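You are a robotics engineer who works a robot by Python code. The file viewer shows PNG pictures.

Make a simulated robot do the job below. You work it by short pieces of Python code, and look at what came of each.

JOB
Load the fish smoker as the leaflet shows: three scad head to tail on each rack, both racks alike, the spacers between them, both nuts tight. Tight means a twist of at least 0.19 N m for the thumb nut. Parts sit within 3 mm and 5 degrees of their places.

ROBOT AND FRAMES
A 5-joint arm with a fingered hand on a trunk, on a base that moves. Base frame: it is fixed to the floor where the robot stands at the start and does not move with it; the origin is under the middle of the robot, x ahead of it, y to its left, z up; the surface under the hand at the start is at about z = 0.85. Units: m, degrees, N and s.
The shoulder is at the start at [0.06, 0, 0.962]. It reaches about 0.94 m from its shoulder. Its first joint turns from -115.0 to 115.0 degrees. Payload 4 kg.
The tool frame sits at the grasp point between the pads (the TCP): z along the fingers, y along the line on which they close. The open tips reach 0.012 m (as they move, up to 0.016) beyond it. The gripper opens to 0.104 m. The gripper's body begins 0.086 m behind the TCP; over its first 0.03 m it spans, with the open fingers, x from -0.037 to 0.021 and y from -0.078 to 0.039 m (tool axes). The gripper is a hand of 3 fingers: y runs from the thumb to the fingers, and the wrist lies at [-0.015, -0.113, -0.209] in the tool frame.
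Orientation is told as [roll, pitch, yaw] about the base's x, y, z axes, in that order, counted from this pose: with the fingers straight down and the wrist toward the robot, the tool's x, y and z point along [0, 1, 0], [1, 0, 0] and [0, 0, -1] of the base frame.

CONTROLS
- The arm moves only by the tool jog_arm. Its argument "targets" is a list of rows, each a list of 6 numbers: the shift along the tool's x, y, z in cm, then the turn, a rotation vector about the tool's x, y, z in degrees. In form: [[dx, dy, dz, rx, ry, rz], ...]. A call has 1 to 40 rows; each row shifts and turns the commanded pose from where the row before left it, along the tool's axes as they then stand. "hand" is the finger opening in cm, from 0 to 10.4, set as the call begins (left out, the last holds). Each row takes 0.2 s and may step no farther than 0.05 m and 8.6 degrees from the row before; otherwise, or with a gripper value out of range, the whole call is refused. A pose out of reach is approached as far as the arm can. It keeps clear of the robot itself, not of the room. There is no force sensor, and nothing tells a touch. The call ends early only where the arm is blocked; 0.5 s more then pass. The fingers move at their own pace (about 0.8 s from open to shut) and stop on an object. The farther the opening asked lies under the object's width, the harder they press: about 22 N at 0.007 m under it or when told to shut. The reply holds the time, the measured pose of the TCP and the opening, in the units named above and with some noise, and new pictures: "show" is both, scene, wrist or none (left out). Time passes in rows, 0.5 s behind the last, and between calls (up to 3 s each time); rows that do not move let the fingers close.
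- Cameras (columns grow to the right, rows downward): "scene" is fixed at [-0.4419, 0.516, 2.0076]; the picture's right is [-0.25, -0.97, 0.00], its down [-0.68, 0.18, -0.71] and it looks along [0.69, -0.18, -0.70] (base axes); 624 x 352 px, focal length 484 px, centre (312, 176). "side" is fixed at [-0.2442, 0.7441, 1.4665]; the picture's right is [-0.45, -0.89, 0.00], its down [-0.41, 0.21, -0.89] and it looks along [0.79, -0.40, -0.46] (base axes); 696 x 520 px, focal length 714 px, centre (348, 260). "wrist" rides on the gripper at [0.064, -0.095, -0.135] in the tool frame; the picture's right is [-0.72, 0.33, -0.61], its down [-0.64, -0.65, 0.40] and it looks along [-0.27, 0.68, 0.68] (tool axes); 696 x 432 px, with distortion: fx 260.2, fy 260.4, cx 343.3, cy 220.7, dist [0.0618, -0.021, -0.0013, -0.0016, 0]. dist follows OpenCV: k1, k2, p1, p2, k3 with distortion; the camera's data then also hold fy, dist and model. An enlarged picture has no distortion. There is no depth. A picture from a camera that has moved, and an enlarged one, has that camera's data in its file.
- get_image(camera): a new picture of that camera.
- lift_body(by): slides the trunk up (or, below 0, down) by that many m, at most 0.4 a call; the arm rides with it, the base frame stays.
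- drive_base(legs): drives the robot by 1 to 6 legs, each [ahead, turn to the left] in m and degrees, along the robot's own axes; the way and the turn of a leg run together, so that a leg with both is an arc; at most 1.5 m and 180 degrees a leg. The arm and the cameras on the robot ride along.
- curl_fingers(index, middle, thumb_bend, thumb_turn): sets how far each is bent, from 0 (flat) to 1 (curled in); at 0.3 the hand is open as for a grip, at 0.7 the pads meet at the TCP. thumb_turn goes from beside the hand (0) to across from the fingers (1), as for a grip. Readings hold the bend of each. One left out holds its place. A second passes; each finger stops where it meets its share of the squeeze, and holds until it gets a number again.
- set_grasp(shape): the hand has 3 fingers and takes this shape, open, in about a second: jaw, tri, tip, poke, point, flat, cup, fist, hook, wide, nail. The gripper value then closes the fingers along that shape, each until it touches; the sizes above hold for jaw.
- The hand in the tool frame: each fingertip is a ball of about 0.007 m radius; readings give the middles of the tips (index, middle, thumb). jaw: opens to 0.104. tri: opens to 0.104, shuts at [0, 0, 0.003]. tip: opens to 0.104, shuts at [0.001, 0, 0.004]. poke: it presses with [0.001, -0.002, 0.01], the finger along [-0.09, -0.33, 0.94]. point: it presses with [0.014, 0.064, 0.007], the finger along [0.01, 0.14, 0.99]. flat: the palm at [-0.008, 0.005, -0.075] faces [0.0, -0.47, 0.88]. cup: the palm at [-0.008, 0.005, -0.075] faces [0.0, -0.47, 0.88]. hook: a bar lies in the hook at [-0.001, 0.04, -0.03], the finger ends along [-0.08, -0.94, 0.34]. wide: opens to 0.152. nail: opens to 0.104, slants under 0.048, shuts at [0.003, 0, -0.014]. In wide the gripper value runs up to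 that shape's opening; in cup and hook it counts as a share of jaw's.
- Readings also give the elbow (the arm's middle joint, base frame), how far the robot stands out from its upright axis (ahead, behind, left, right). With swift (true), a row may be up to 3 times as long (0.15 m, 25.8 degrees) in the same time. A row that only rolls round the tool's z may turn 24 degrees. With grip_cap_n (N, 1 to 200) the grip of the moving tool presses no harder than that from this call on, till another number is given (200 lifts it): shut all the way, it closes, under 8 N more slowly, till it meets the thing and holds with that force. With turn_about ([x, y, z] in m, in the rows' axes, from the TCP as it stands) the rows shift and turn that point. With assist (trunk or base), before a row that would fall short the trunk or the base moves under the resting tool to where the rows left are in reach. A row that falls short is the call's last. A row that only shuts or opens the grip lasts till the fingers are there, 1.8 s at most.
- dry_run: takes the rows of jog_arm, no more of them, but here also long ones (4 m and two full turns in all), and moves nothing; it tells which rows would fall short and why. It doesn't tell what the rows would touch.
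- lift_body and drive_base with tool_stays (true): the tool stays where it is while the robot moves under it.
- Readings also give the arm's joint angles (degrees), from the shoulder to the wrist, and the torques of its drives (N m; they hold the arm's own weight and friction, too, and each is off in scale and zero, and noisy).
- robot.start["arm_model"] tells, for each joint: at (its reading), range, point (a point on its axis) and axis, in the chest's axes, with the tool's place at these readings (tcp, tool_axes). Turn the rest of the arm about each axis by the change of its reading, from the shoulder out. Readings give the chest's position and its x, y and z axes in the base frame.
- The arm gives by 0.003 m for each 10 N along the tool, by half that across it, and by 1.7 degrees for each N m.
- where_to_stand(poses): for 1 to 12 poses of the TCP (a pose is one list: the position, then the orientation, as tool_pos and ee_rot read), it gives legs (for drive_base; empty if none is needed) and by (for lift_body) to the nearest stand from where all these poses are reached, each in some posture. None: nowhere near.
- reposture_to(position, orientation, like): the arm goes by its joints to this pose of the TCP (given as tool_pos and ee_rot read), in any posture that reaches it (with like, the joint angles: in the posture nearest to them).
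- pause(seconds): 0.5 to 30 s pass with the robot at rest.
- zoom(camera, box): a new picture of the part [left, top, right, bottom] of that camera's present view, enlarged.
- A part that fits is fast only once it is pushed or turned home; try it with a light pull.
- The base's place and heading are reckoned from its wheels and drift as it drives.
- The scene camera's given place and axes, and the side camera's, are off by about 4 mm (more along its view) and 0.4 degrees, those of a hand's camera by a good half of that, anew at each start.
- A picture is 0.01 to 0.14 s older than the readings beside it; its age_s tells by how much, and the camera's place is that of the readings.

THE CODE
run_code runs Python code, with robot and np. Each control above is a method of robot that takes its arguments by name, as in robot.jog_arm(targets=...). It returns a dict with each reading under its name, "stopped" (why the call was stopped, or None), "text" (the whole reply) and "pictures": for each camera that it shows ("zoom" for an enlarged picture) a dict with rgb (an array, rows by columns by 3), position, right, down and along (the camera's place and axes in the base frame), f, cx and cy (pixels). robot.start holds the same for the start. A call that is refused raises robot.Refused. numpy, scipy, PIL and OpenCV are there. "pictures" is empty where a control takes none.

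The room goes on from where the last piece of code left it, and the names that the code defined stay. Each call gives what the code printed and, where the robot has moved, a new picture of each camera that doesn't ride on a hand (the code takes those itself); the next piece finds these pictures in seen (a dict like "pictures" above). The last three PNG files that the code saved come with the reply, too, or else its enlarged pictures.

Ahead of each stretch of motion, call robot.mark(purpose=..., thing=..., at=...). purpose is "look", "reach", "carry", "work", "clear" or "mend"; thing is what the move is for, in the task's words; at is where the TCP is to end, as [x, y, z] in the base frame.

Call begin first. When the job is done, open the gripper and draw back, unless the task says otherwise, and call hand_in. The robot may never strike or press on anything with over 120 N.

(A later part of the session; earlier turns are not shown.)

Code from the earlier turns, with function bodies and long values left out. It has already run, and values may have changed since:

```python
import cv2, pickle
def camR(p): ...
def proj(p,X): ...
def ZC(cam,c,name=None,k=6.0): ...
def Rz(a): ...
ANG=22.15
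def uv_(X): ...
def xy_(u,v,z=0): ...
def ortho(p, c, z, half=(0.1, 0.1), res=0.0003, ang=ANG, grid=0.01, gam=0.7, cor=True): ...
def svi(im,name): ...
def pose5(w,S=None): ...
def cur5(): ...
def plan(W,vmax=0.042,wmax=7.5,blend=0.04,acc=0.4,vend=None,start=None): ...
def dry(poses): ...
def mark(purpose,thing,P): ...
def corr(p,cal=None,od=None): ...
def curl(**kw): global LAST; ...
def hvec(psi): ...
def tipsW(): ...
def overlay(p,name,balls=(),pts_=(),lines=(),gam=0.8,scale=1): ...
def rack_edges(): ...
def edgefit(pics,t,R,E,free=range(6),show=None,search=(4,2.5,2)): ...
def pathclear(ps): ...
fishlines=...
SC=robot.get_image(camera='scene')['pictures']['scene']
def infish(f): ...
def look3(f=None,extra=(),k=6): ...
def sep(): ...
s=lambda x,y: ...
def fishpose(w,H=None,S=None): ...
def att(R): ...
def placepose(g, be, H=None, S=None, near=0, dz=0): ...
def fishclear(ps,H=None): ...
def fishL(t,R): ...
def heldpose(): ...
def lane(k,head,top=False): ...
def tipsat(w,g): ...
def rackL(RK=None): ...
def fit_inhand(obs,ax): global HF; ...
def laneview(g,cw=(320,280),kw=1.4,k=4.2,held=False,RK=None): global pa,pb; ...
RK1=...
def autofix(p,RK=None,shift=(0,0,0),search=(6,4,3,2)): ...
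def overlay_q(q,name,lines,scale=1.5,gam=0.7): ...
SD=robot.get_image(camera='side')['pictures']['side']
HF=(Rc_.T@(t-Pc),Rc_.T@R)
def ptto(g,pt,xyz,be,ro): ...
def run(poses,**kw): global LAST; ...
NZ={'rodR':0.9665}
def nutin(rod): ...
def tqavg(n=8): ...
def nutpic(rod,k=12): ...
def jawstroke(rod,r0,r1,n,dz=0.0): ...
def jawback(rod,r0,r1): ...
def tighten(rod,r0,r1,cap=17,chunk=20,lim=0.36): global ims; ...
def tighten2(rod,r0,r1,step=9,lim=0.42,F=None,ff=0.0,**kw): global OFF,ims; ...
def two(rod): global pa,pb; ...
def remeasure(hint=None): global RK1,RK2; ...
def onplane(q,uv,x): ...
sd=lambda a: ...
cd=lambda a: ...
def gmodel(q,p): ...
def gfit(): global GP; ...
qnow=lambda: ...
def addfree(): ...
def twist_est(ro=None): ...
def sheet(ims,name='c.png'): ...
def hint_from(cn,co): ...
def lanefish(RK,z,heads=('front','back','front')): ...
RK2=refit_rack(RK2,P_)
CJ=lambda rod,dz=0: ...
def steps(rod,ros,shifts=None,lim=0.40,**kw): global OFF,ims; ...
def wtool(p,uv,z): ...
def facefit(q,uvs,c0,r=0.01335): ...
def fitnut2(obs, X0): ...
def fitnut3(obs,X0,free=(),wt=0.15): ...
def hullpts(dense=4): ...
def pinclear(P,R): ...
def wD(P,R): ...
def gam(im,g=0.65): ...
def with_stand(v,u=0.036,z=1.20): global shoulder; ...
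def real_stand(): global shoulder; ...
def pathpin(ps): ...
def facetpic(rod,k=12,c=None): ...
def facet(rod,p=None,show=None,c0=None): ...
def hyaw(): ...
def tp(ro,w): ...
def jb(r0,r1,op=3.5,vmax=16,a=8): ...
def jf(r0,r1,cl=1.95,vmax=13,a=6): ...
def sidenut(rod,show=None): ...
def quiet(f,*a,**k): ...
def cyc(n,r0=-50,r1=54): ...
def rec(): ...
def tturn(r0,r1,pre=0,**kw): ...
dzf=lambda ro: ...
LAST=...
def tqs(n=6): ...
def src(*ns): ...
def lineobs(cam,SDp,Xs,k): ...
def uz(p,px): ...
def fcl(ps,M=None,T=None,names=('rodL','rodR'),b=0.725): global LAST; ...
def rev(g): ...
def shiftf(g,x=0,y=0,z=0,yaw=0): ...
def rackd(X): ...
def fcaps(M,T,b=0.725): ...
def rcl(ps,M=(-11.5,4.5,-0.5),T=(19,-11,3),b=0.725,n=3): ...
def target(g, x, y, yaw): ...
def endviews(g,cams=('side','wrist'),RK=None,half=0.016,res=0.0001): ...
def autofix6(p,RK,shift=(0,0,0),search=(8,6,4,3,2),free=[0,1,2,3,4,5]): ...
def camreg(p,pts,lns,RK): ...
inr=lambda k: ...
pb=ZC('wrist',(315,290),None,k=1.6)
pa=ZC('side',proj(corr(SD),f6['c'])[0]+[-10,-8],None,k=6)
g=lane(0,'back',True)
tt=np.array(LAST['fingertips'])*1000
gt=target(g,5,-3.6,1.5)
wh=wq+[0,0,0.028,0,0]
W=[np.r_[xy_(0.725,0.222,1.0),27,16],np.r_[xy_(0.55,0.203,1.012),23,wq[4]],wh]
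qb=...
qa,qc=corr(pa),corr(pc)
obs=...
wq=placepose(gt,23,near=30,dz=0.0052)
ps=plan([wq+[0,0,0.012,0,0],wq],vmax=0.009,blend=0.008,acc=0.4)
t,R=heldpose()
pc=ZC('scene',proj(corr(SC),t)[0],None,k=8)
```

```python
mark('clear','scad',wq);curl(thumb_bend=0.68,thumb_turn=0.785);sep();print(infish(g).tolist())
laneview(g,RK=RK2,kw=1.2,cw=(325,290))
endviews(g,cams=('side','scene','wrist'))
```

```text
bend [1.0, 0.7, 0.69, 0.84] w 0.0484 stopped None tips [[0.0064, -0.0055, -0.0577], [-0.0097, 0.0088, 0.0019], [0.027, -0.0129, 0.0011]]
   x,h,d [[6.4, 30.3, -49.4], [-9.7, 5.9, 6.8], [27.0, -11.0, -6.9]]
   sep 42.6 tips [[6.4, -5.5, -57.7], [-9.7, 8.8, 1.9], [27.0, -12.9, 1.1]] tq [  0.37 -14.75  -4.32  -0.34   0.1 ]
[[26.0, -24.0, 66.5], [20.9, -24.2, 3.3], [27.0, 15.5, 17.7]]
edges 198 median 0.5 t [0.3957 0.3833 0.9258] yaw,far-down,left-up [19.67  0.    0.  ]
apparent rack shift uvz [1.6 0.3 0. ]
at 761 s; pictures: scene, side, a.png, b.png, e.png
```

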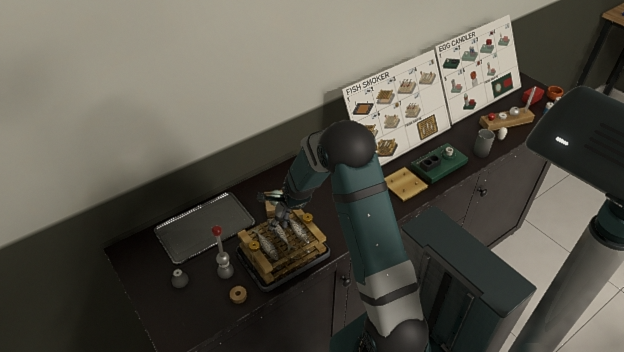

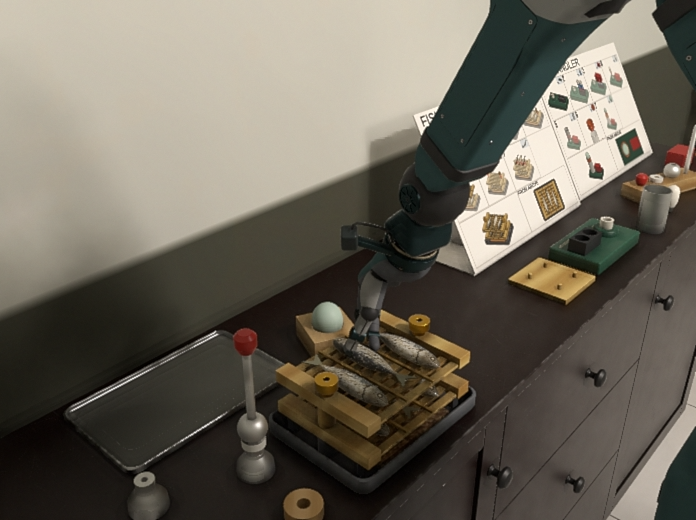

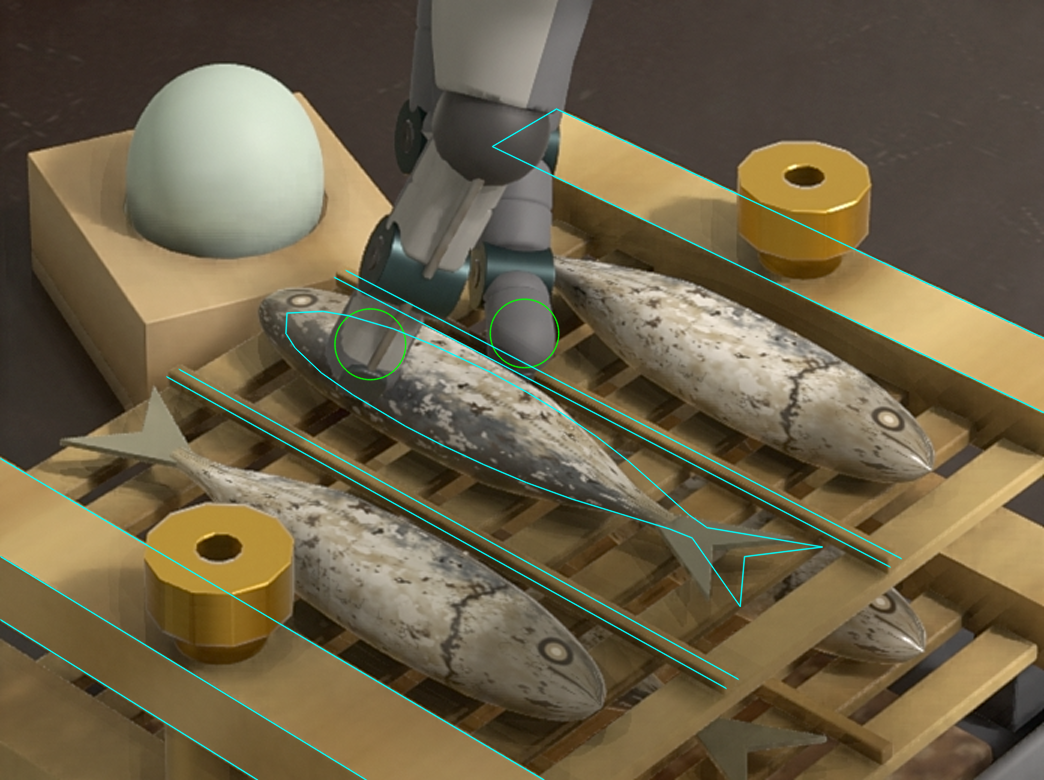

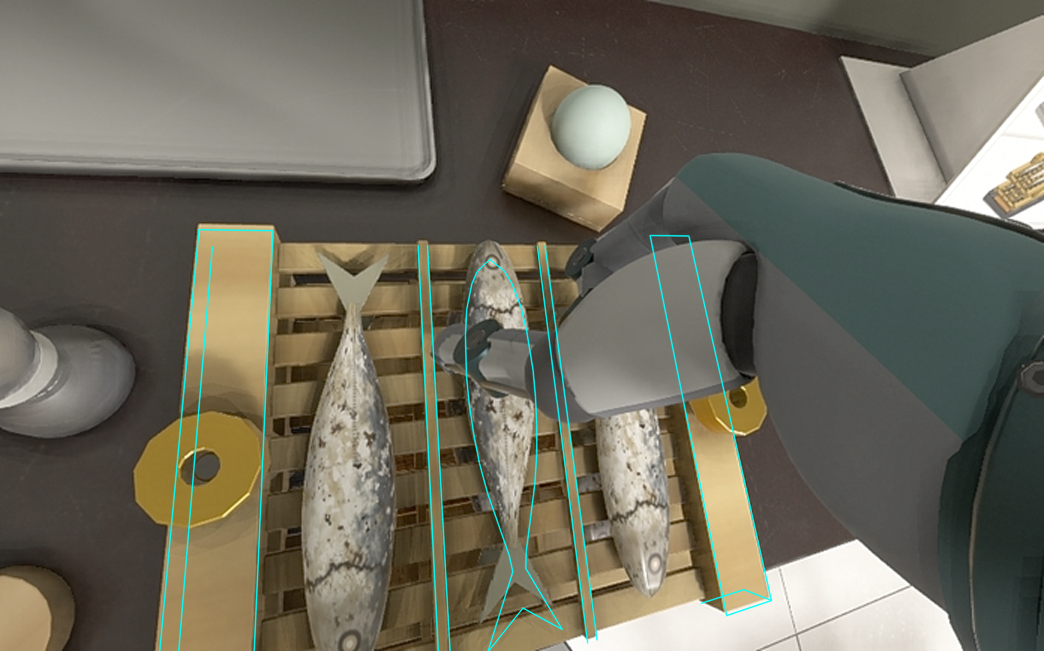

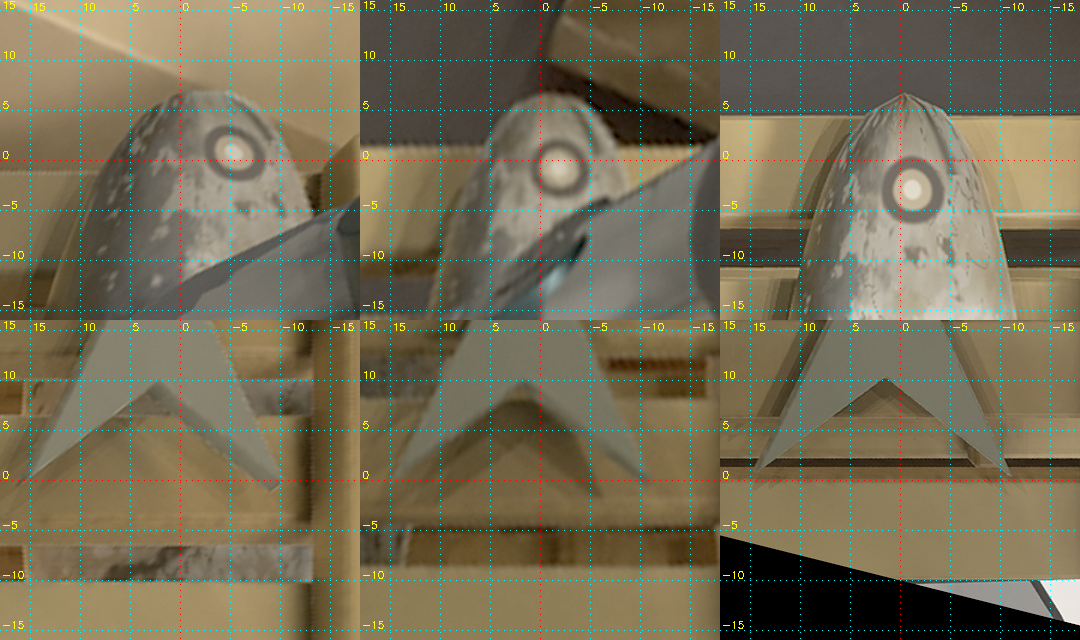

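```python
Mn=np.array(LAST['fingertips'][1]);w0=cur5();be,ro=w0[3:];tt=np.array(LAST['fingertips'])*1000
wa=ptto(g,Mn,(24,-24,23),be,ro);wb=ptto(g,Mn,(83,-3,22),be+2,ro-6);wc=ptto(g,Mn,(83,-1,2.0),be+3,ro-8)
ps=plan([wa,wb,wc],vmax=0.018,blend=0.008,acc=0.5);print(len(ps),rcl(ps,M=tt[1],T=tt[2],b=0.70));pathclear(ps)
for P,R in ps: print(((P+tt[1:]/1000@R.T-g['c'])@Rz(g['ax'])*1000).round(0).tolist())
if dry(ps):
    mark('reach','scad',wc);run(ps);print(infish(g).tolist())
    a,b=look3(g,k=7);overlay(a,'a.png',balls=tipsW()[1:],scale=1.5,gam=0.6);overlay(b,'b.png',balls=tipsW()[1:],scale=1.5,gam=0.6)
    pc=ZC('scene',proj(corr(SC),tipsW()[1])[0],None,k=10);overlay(pc,'c.png',balls=tipsW()[1:],scale=1.5,gam=0.6)
```

```text
7 [('Mball', 'div', np.float64(8.1)), ('Mtip', 'div', np.float64(16.6)), ('Mmid', 'div', np.float64(16.6))]
clearance (0.051, 'palm', 'rodR', 'D', 0.435, 'q6', 14) max D 0.484 q6 14 19
[[22.0, -24.0, 9.0], [28.0, 16.0, 24.0]]
[[27.0, -23.0, 22.0], [33.0, 17.0, 36.0]]
[[45.0, -17.0, 23.0], [49.0, 24.0, 36.0]]
[[63.0, -10.0, 22.0], [65.0, 30.0, 36.0]]
[[81.0, -4.0, 21.0], [80.0, 37.0, 33.0]]
[[83.0, -2.0, 7.0], [81.0, 39.0, 19.0]]
[[83.0, -1.0, 2.0], [81.0, 40.0, 14.0]]
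7 rows: every row is in reach
t 762.6 stopped None | true [0.4661 0.4205 0.9467] uv [0.5902 0.2137] rpy [10.2 12.7 -5.4] | err mm [ 0.4  0.8 -0.8] deg [ 0.1  0.1 -0.1]
   w 0.0488 bend [1.0, 0.7, 0.69, 0.84] tips [[0.0064, -0.0055, -0.0577], [-0.0097, 0.0088, 0.0019], [0.027, -0.0129, 0.0011]] q [ 98.7  39.9 104.6   9.6  23.2] tq [  0.28 -16.97  -4.68  -0.41   0.09] trunk [-0.714, 0.276]
[[85.5, 4.6, 64.3], [83.6, -0.4, 1.2], [81.3, 40.5, 13.0]]
at 763 s; pictures: scene, side, a.png, b.png, c.png
```

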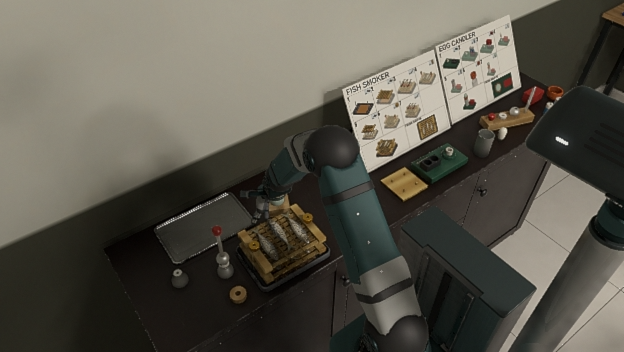

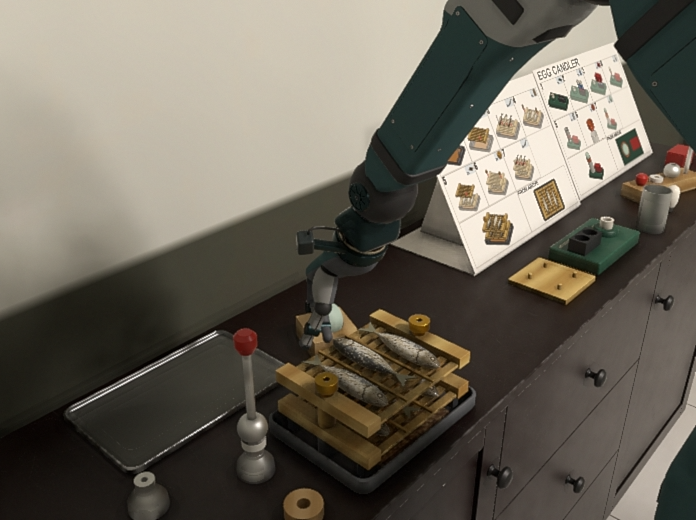

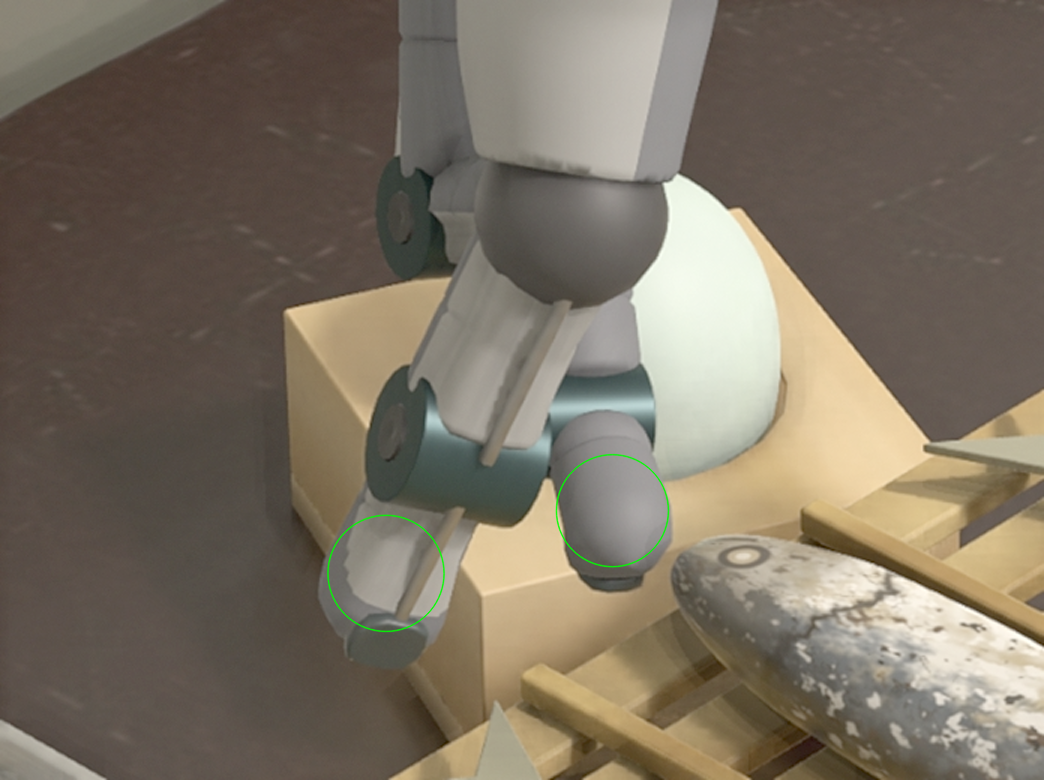

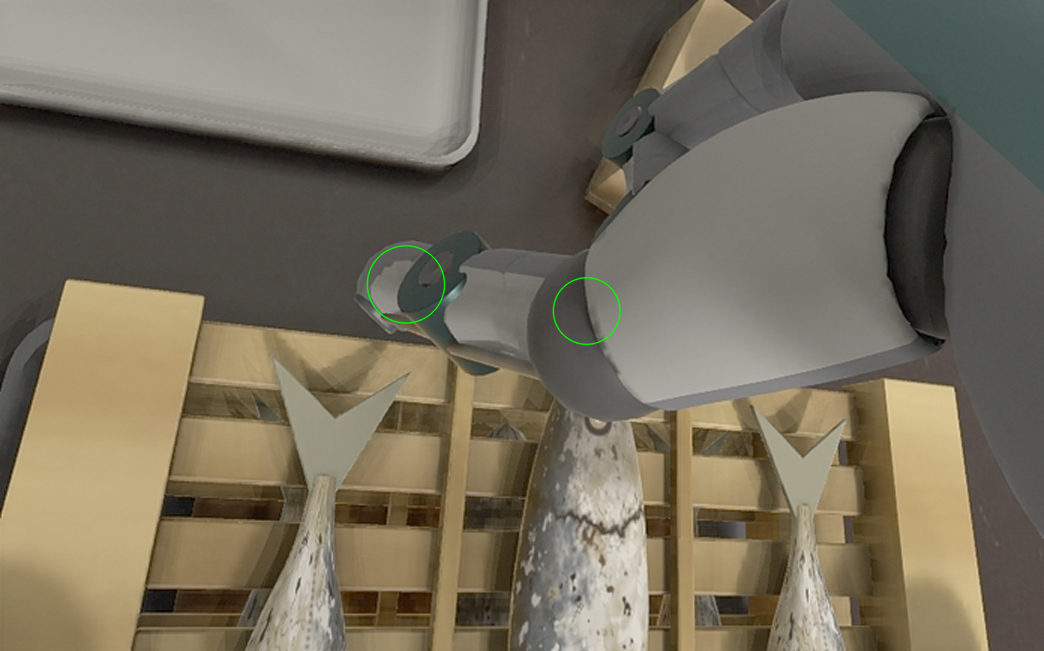

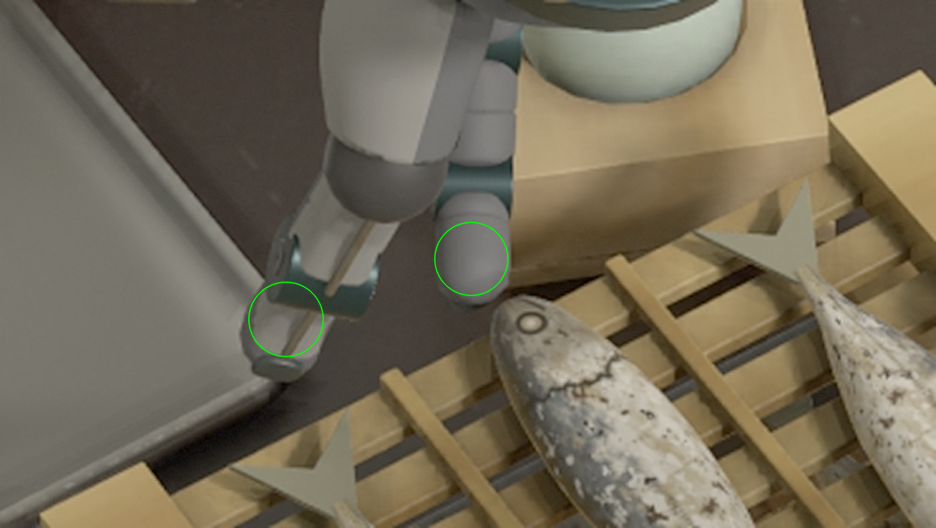

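```python
w0=cur5();w1=w0+np.r_[Rz(g['ax'])@np.array([-0.0115,0,0.0012]),0,0]
ps=[pose5(w0+(w1-w0)*f+[0,0,0.0006*(1-f),0,0]) for f in (0.3,0.55,0.75,0.9,1.0)]
mark('work','scad',w1);run(ps);print(infish(g).tolist())
endviews(g,cams=('side','scene'))
```

```text
t 763.9 stopped None | true [0.4547 0.416  0.9486] uv [0.578  0.2139] rpy [10.1 12.7 -5.5] | err mm [-0.2  0.3 -0.1] deg [-0.   0.1 -0. ]
   w 0.0488 bend [1.0, 0.69, 0.69, 0.84] tips [[0.0064, -0.0055, -0.0577], [-0.0097, 0.0088, 0.0019], [0.027, -0.0129, 0.0011]] q [ 98.8  38.3 107.4   8.3  23.1] tq [  0.09 -16.58  -4.56  -0.48   0.07] trunk [-0.714, 0.276]
[[73.3, 4.3, 66.2], [71.4, -0.7, 3.1], [69.2, 40.2, 14.9]]
at 764 s; pictures: scene, side, e.png
```

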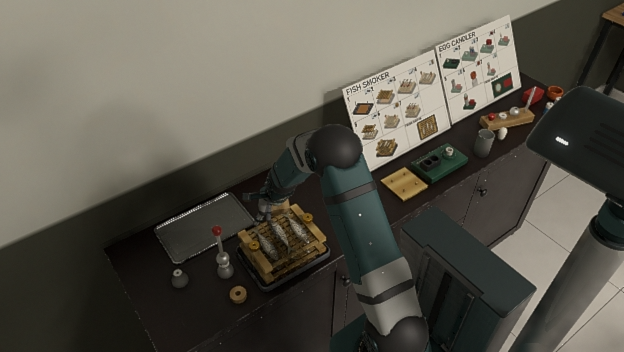

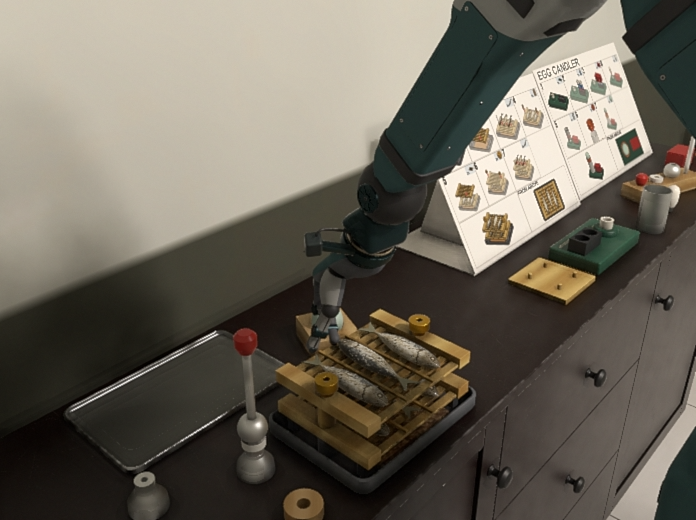

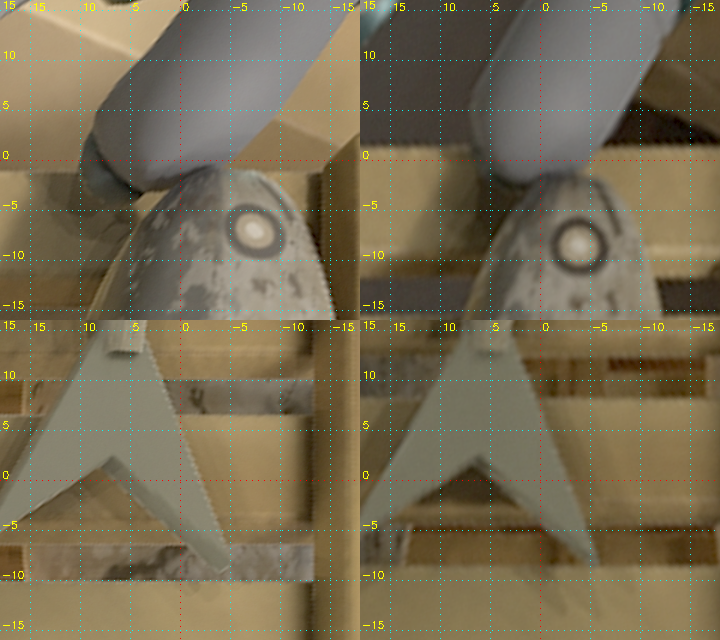

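```python
Mn=np.array(LAST['fingertips'][1]);w0=cur5();be,ro=w0[3:]
pts=[(75.5,-2,4.5),(73,-15,5.5),(63,-20.5,5.5),(53,-21,5.0)]
ps=[pose5(ptto(g,Mn,p,be,ro)) for p in pts];print(rcl(ps,M=tt[1],T=tt[2],b=0.69))
for P,R in ps: print(((P+tt[1:]/1000@R.T-g['c'])@Rz(g['ax'])*1000).round(0).tolist())
mark('mend','scad',ps[-1][0]);run(ps);print(infish(g).tolist())
a,b=look3(g,k=7);overlay(a,'a.png',balls=tipsW()[1:],scale=1.5,gam=0.6)
pc=ZC('scene',proj(corr(SC),tipsW()[1])[0],None,k=12);overlay(pc,'c.png',balls=tipsW()[1:],scale=1.5,gam=0.6)
endviews(g,cams=('side','scene'))
```

```text
[('Mball', 'div', np.float64(4.0)), ('Mtip', 'div', np.float64(12.8)), ('Mmid', 'div', np.float64(12.8))]
[[76.0, -2.0, 4.0], [73.0, 39.0, 16.0]]
[[73.0, -15.0, 5.0], [72.0, 26.0, 17.0]]
[[63.0, -20.0, 5.0], [62.0, 20.0, 17.0]]
[[53.0, -21.0, 5.0], [52.0, 20.0, 17.0]]
t 765.3 stopped None | true [0.4449 0.3904 0.9514] uv [0.5593 0.1938] rpy [10.1 12.6 -7.9] | err mm [ 0.2 -0.5  0.9] deg [-0.1 -0.  -0.1]
   w 0.0488 bend [1.0, 0.69, 0.69, 0.84] tips [[0.0064, -0.0055, -0.0577], [-0.0097, 0.0088, 0.0019], [0.027, -0.0129, 0.0011]] q [101.2  36.4 110.9   6.7  23. ] tq [ -0.44 -15.34  -4.22  -0.31   0.07] trunk [-0.714, 0.276]
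[[55.0, -16.6, 69.0], [53.0, -21.6, 5.9], [52.4, 19.4, 17.7]]
at 765 s; pictures: scene, side, a.png, c.png, e.png
```

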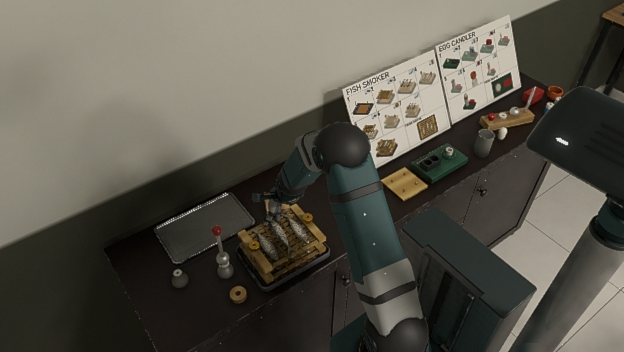

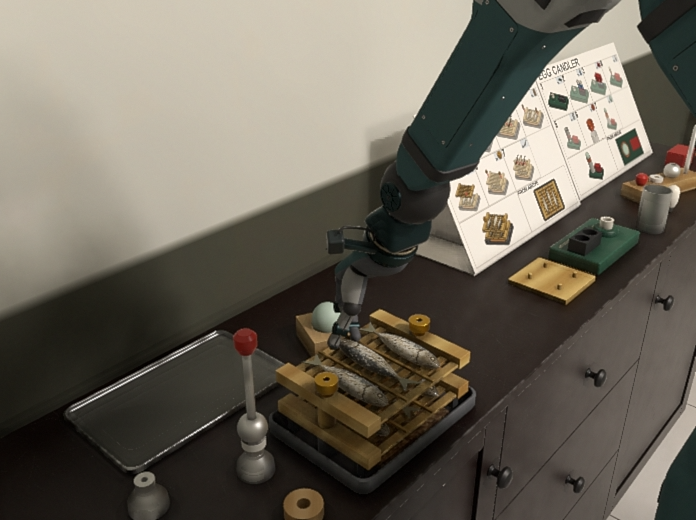

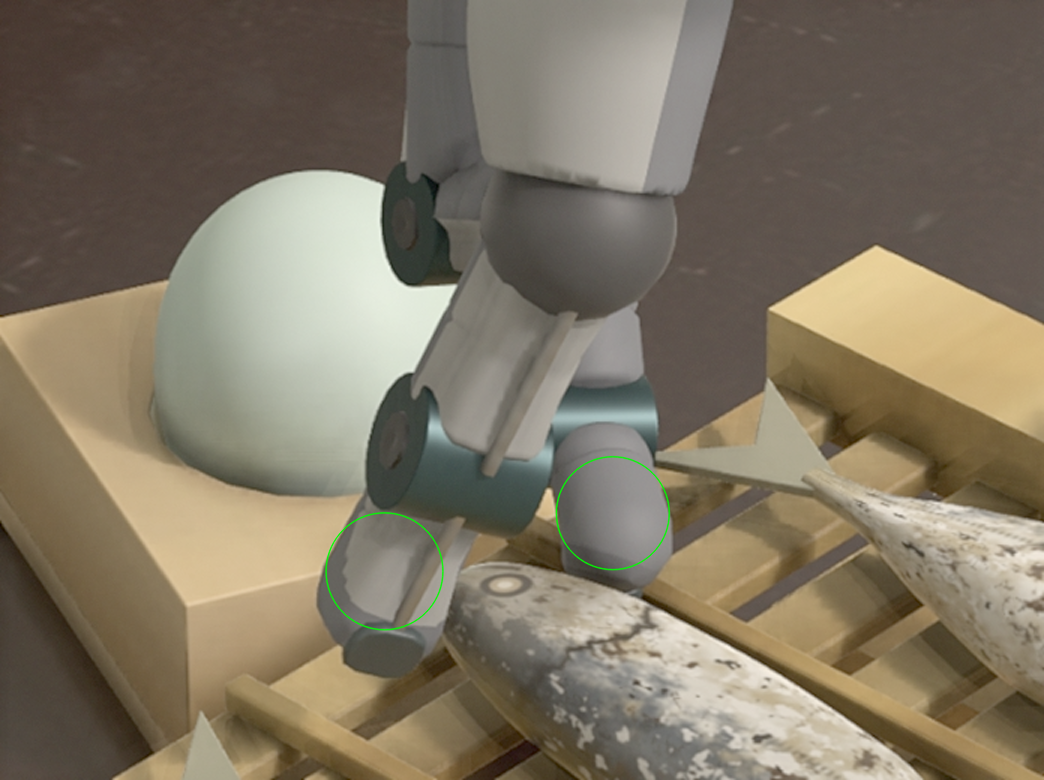

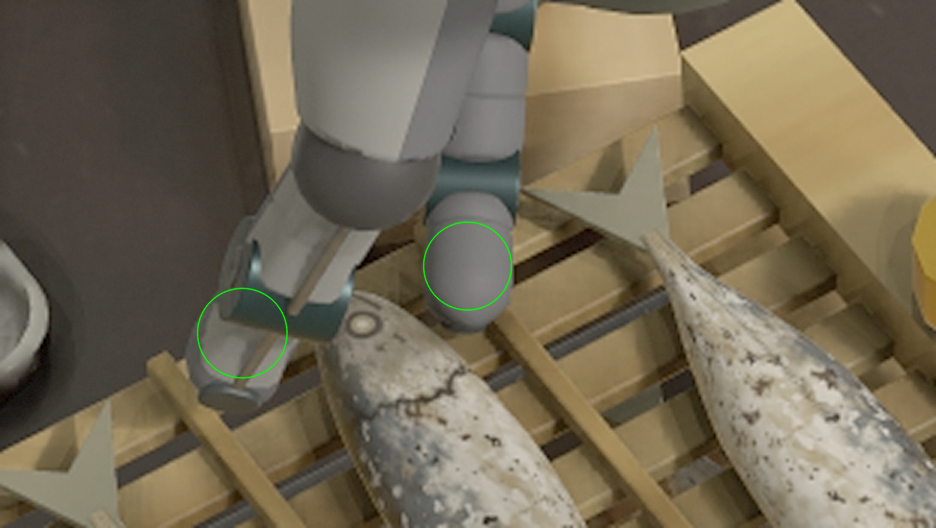

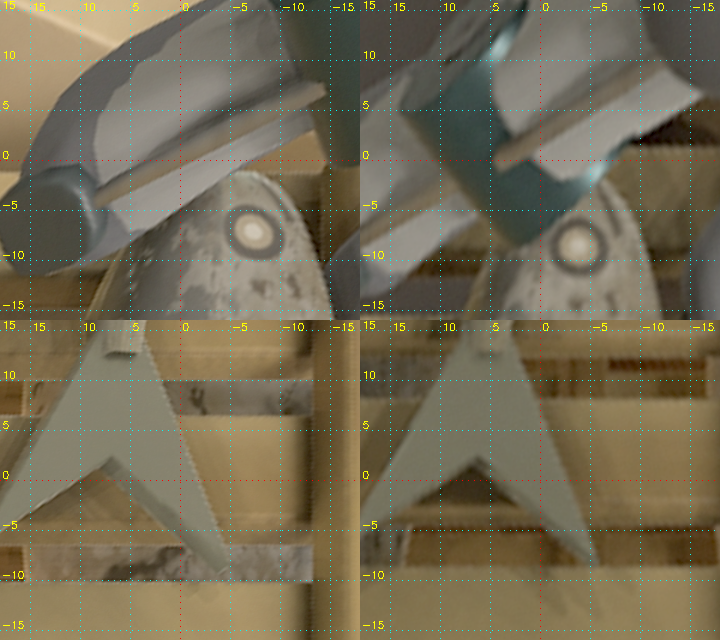

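```python
w0=cur5();w1=w0+np.r_[Rz(g['ax'])@np.array([0.001,0.0040,-0.0010]),0,0]
ps=[pose5(w0+(w1-w0)*f) for f in (0.5,0.8,1.0)]
mark('mend','scad',w1);run(ps);print(infish(g).tolist())
endviews(g,cams=('side','scene'))
```

```text
t 766.2 stopped None | true [0.4439 0.3945 0.9503] uv [0.5599 0.198 ] rpy [10.2 12.6 -7.4] | err mm [-0.4 -0.6  0.8] deg [ 0.  -0.  -0.1]
   w 0.0488 bend [1.0, 0.69, 0.69, 0.84] tips [[0.0064, -0.0055, -0.0577], [-0.0097, 0.0088, 0.0019], [0.027, -0.0129, 0.0011]] q [100.8  36.6 110.7   6.8  23. ] tq [ -0.09 -15.73  -4.44  -0.31   0.12] trunk [-0.714, 0.276]
[[55.4, -12.4, 67.9], [53.5, -17.4, 4.8], [52.6, 23.6, 16.6]]
at 766 s; pictures: scene, side, e.png
```

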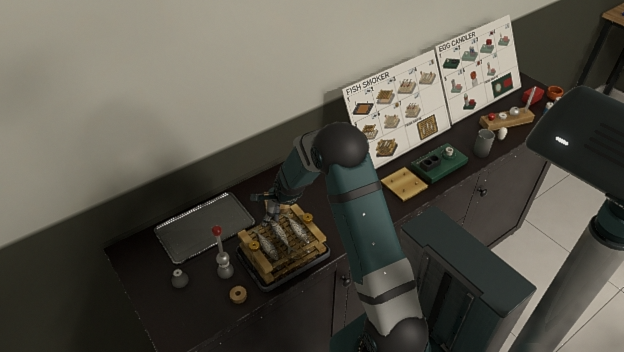

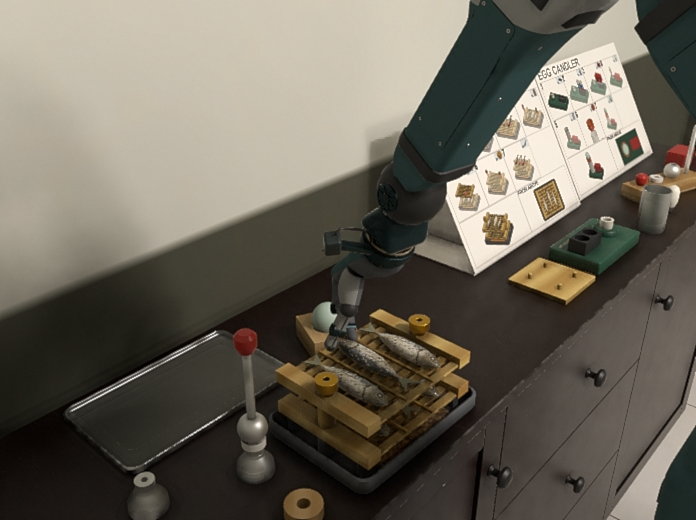

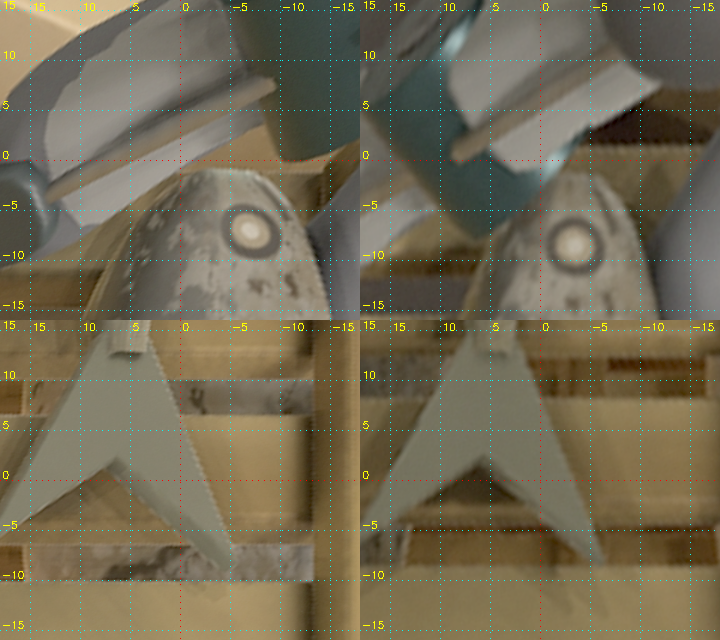

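```python
w0=cur5();w1=w0+np.r_[Rz(g['ax'])@np.array([0.0008,0.0024,0.0]),0,0]
ps=[pose5(w0+(w1-w0)*f) for f in (0.6,1.0)]
mark('mend','scad',w1);run(ps);print(infish(g).tolist())
endviews(g,cams=('side','scene'))
```

```text
t 767.0 stopped None | true [0.4447 0.3965 0.9505] uv [0.5614 0.1996] rpy [10.1 12.6 -7.3] | err mm [ 0.4 -1.1  1. ] deg [-0.1 -0.  -0.2]
   w 0.0488 bend [1.0, 0.69, 0.69, 0.84] tips [[0.0064, -0.0055, -0.0577], [-0.0097, 0.0088, 0.0019], [0.027, -0.0129, 0.0011]] q [100.5  36.7 110.6   6.8  23.2] tq [ -0.04 -14.86  -4.9   -0.32   0.09] trunk [-0.714, 0.276]
[[56.9, -10.7, 68.1], [54.9, -15.7, 5.0], [54.0, 25.2, 16.8]]
at 767 s; pictures: scene, side, e.png
```

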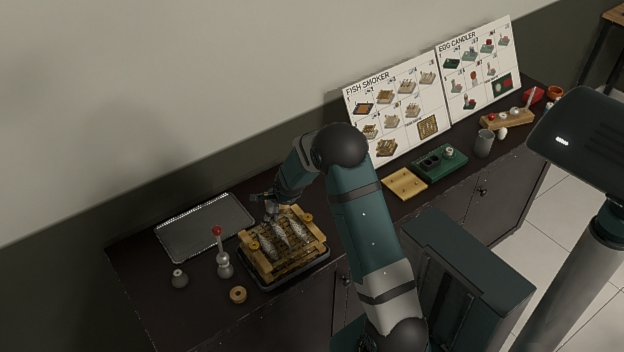

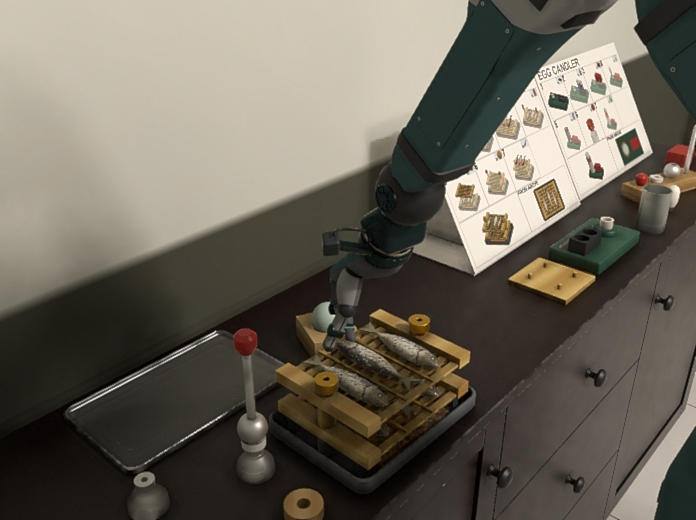

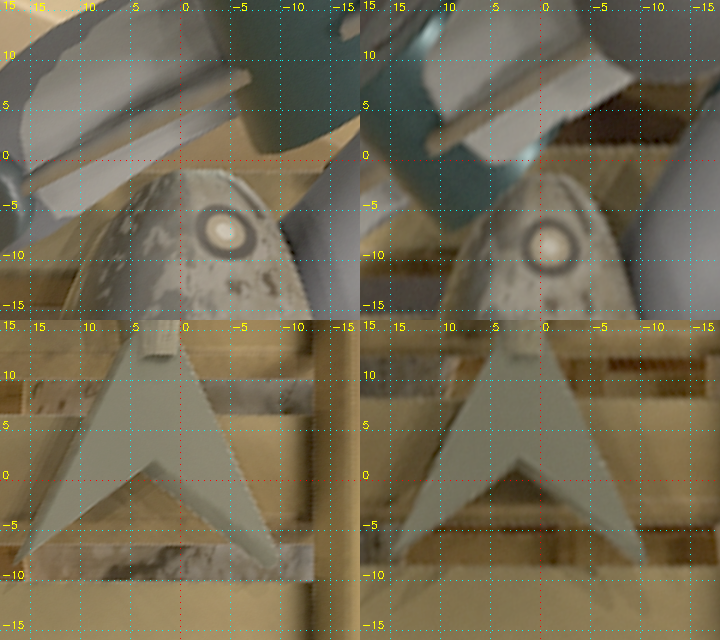

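```python
P_=remeasure();print(RK2[0],att(RK2[1]))
pb=ZC('wrist',(320,330),None,k=1.25);qb=autofix(pb,RK2)
pa=ZC('side',proj(corr(SD),RK2[0])[0]+[-5,-8],None,k=4.0);pc=ZC('scene',proj(corr(SC),RK2[0])[0]+[0,-3],None,k=4.5)
def topo(q,RK,z=0.0143):
    im=ortho(q,RK[0],RK[0][2]+z,half=(0.08,0.08),res=0.00025,ang=att(RK[1])[0],grid=0,gam=0.65,cor=False);im=np.ascontiguousarray(im)
    for k,h in zip((-1,0,1),('front','back','front')):
        f=dict(c=np.array([0,0.05*k,0]),ax=180 if h=='front' else 0);L=np.array(fishlines(f)[0]+fishlines(f)[0][:1])
        cv2.polylines(im,[np.round(np.c_[(0.08-L[:,1]),(0.08-L[:,0])]/0.00025*16).astype(np.int32)],False,(0,255,255),1,cv2.LINE_AA,4)
    return im
svi(np.hstack([topo(qb,RK2),topo(corr(pc),RK2)]),'a.png');svi(topo(corr(pa),RK2),'b.png')
```

```text
edges 281 median 0.5 t [0.3944 0.3824 0.9258] yaw,far-down,left-up [19.94  0.    0.  ]
  rodL moved mm [ 0.1  -0.09]  rodR moved mm [ 0.12 -0.08]
[0.3944 0.3824 0.9258] [19.9376  0.      0.    ]
edges 172 median 0.48 t [0.3967 0.3818 0.9258] yaw,far-down,left-up [19.68  0.    0.  ]
apparent rack shift uvz [ 2.  -1.4  0. ]
at 767 s; pictures: a.png, b.png
```

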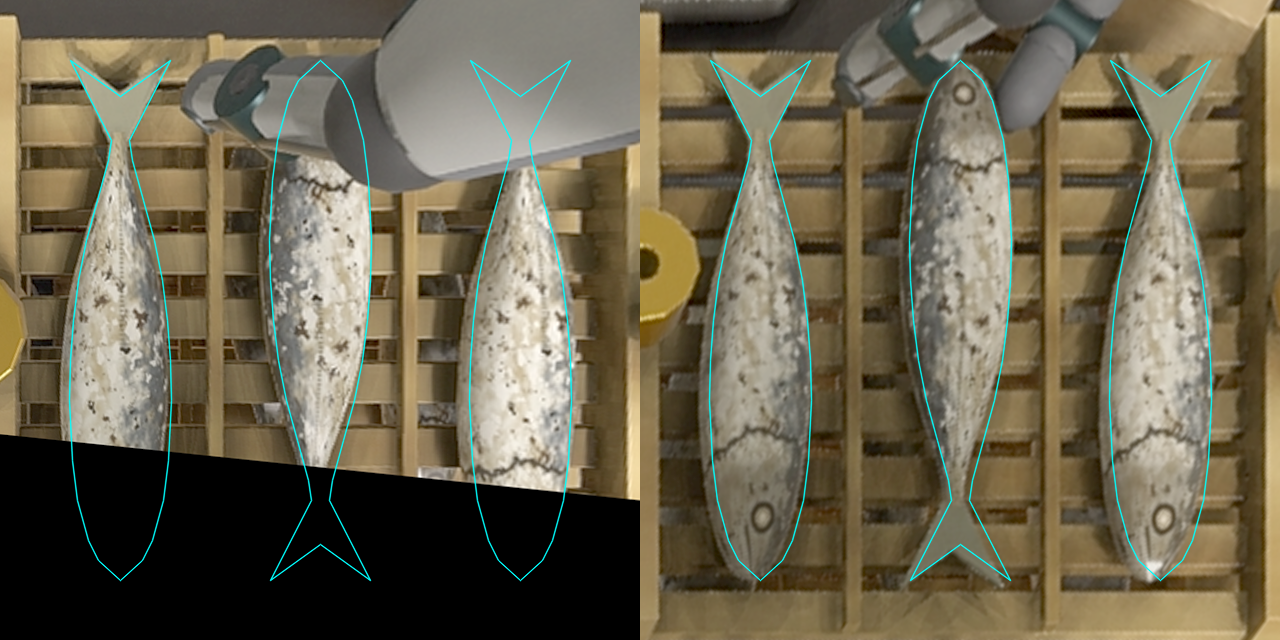

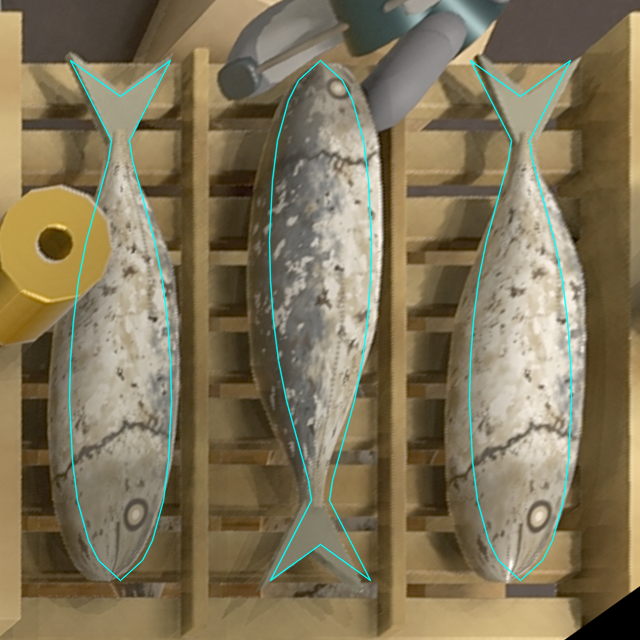

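```python
cs=proj(corr(SD),RK1[0]-0.06*hvec(att(RK1[1])[0]))[0]
Pl=[ZC('side',cs+[-45,0]),ZC('side',cs+[45,-25]),ZC('side',cs+[0,10])]
RK1n=edgefit(Pl,RK1[0],RK1[1],rack_edges(),free=[0,1,5],search=(4,3,2));print(((RK1n[0]-RK1[0])@RK1[1]*1000).round(1))
rows=[]
for cam,C in (('side',SD),('scene',SC)):
    row=[]
    for k,h in ((1,'front'),(0,'back'),(-1,'front')):
        gl=lane(k,h);X=gl['c']+(0.065 if h=='front' else -0.060)*hvec(gl['ax']);p=ZC(cam,proj(corr(C),X)[0],None,k=12 if cam=='side' else 14)
        row.append(ortho(p,X,gl['c'][2]+(0 if h=='front' else 0.0008),half=(0.016,0.018),res=0.0001,ang=att(RK1[1])[0],grid=0.005,gam=0.55))
    rows.append(np.hstack(row))
svi(np.vstack(rows),'e.png')
p=ZC('side',proj(corr(SD),RK1[0]+[0,0,0.03])[0]+[0,0],None,k=3);overlay(p,'a.png',scale=1.5,gam=0.6,lines=rackL(RK1))
```

```text
edges 160 median 0.49 t [0.3925 0.382  0.8802] yaw,far-down,left-up [19.92 -0.03  0.01]
[ 0.3 -0.3 -0. ]
at 767 s; pictures: e.png, a.png
```

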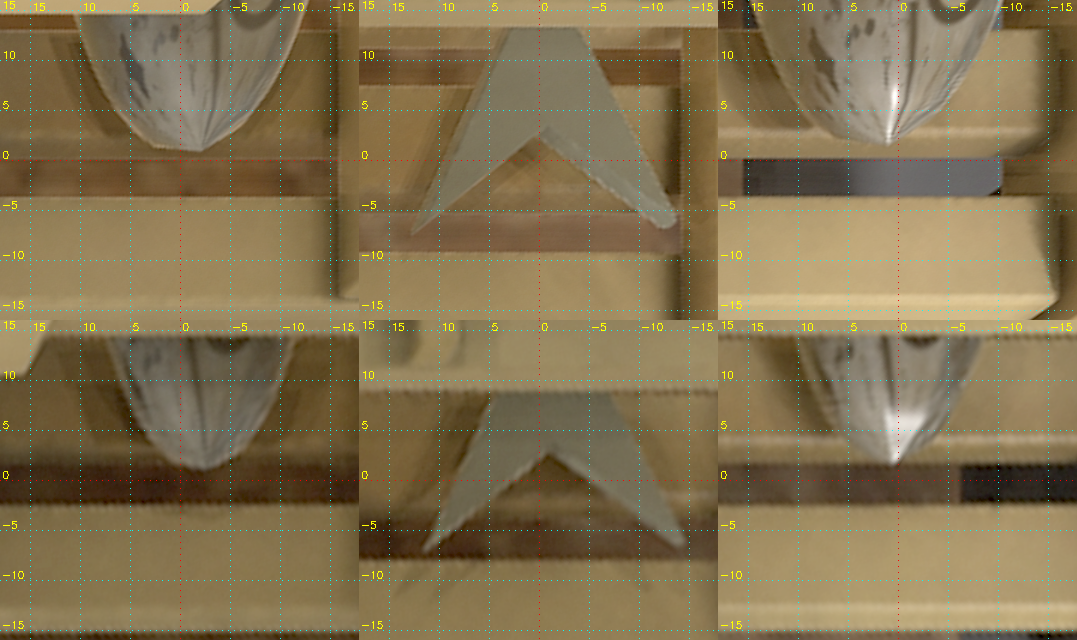

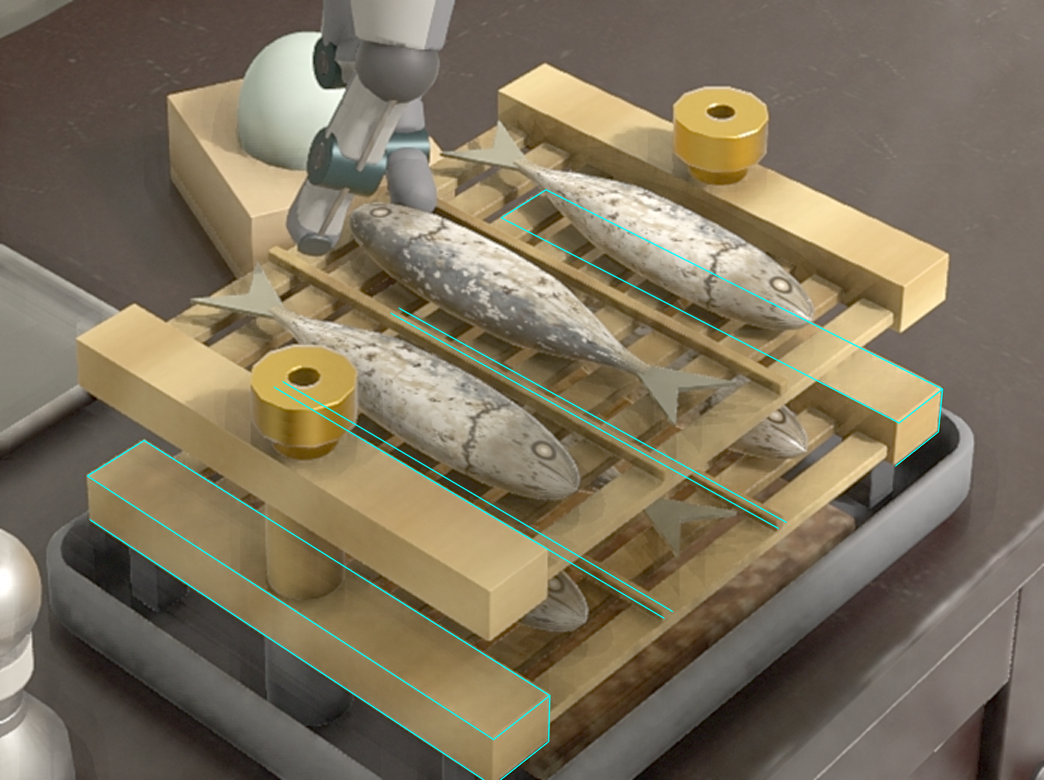

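```python
NZ['rodR']=0.9616;NZ['rodL']=0.9616
print('L',sidenut('rodL'),'\nR',sidenut('rodR'))
def wreg(p,qw,p0):
    q0=corr(p0);q=dict(corr(p));Q=camR(qw)@camR(q0).T;q['position']=qw['position']+Q@(q['position']-q0['position'])
    for k in ('right','down','along'): q[k]=Q@q[k]
    return q
full=robot.get_image(camera='wrist')['pictures']['wrist']|{'cam':'wrist'}
X=lane(1,'front')['c']+0.035*hvec(att(RK1[1])[0])
p=ZC('wrist',proj(corr(full),X)[0],None,k=3);q=wreg(p,qb,pb)
im=topo(q,RK1n);svi(cv2.resize(im[:440,:460],None,fx=2,fy=2,interpolation=cv2.INTER_CUBIC),'a.png')
pL=ZC('side',(485,190),None,k=4.5);overlay(pL,'b.png',scale=1.5,gam=1)
```

```text
L (np.float64(14.258379820012147), np.float64(0.9617160959384465), np.float64(0.21690019328629265), np.float64(13.555724161958409)) 
R (np.float64(17.876921814160525), np.float64(0.9618158459608349), np.float64(0.033288785849735186), np.float64(13.597458317716365))
at 767 s; pictures: a.png, b.png
```

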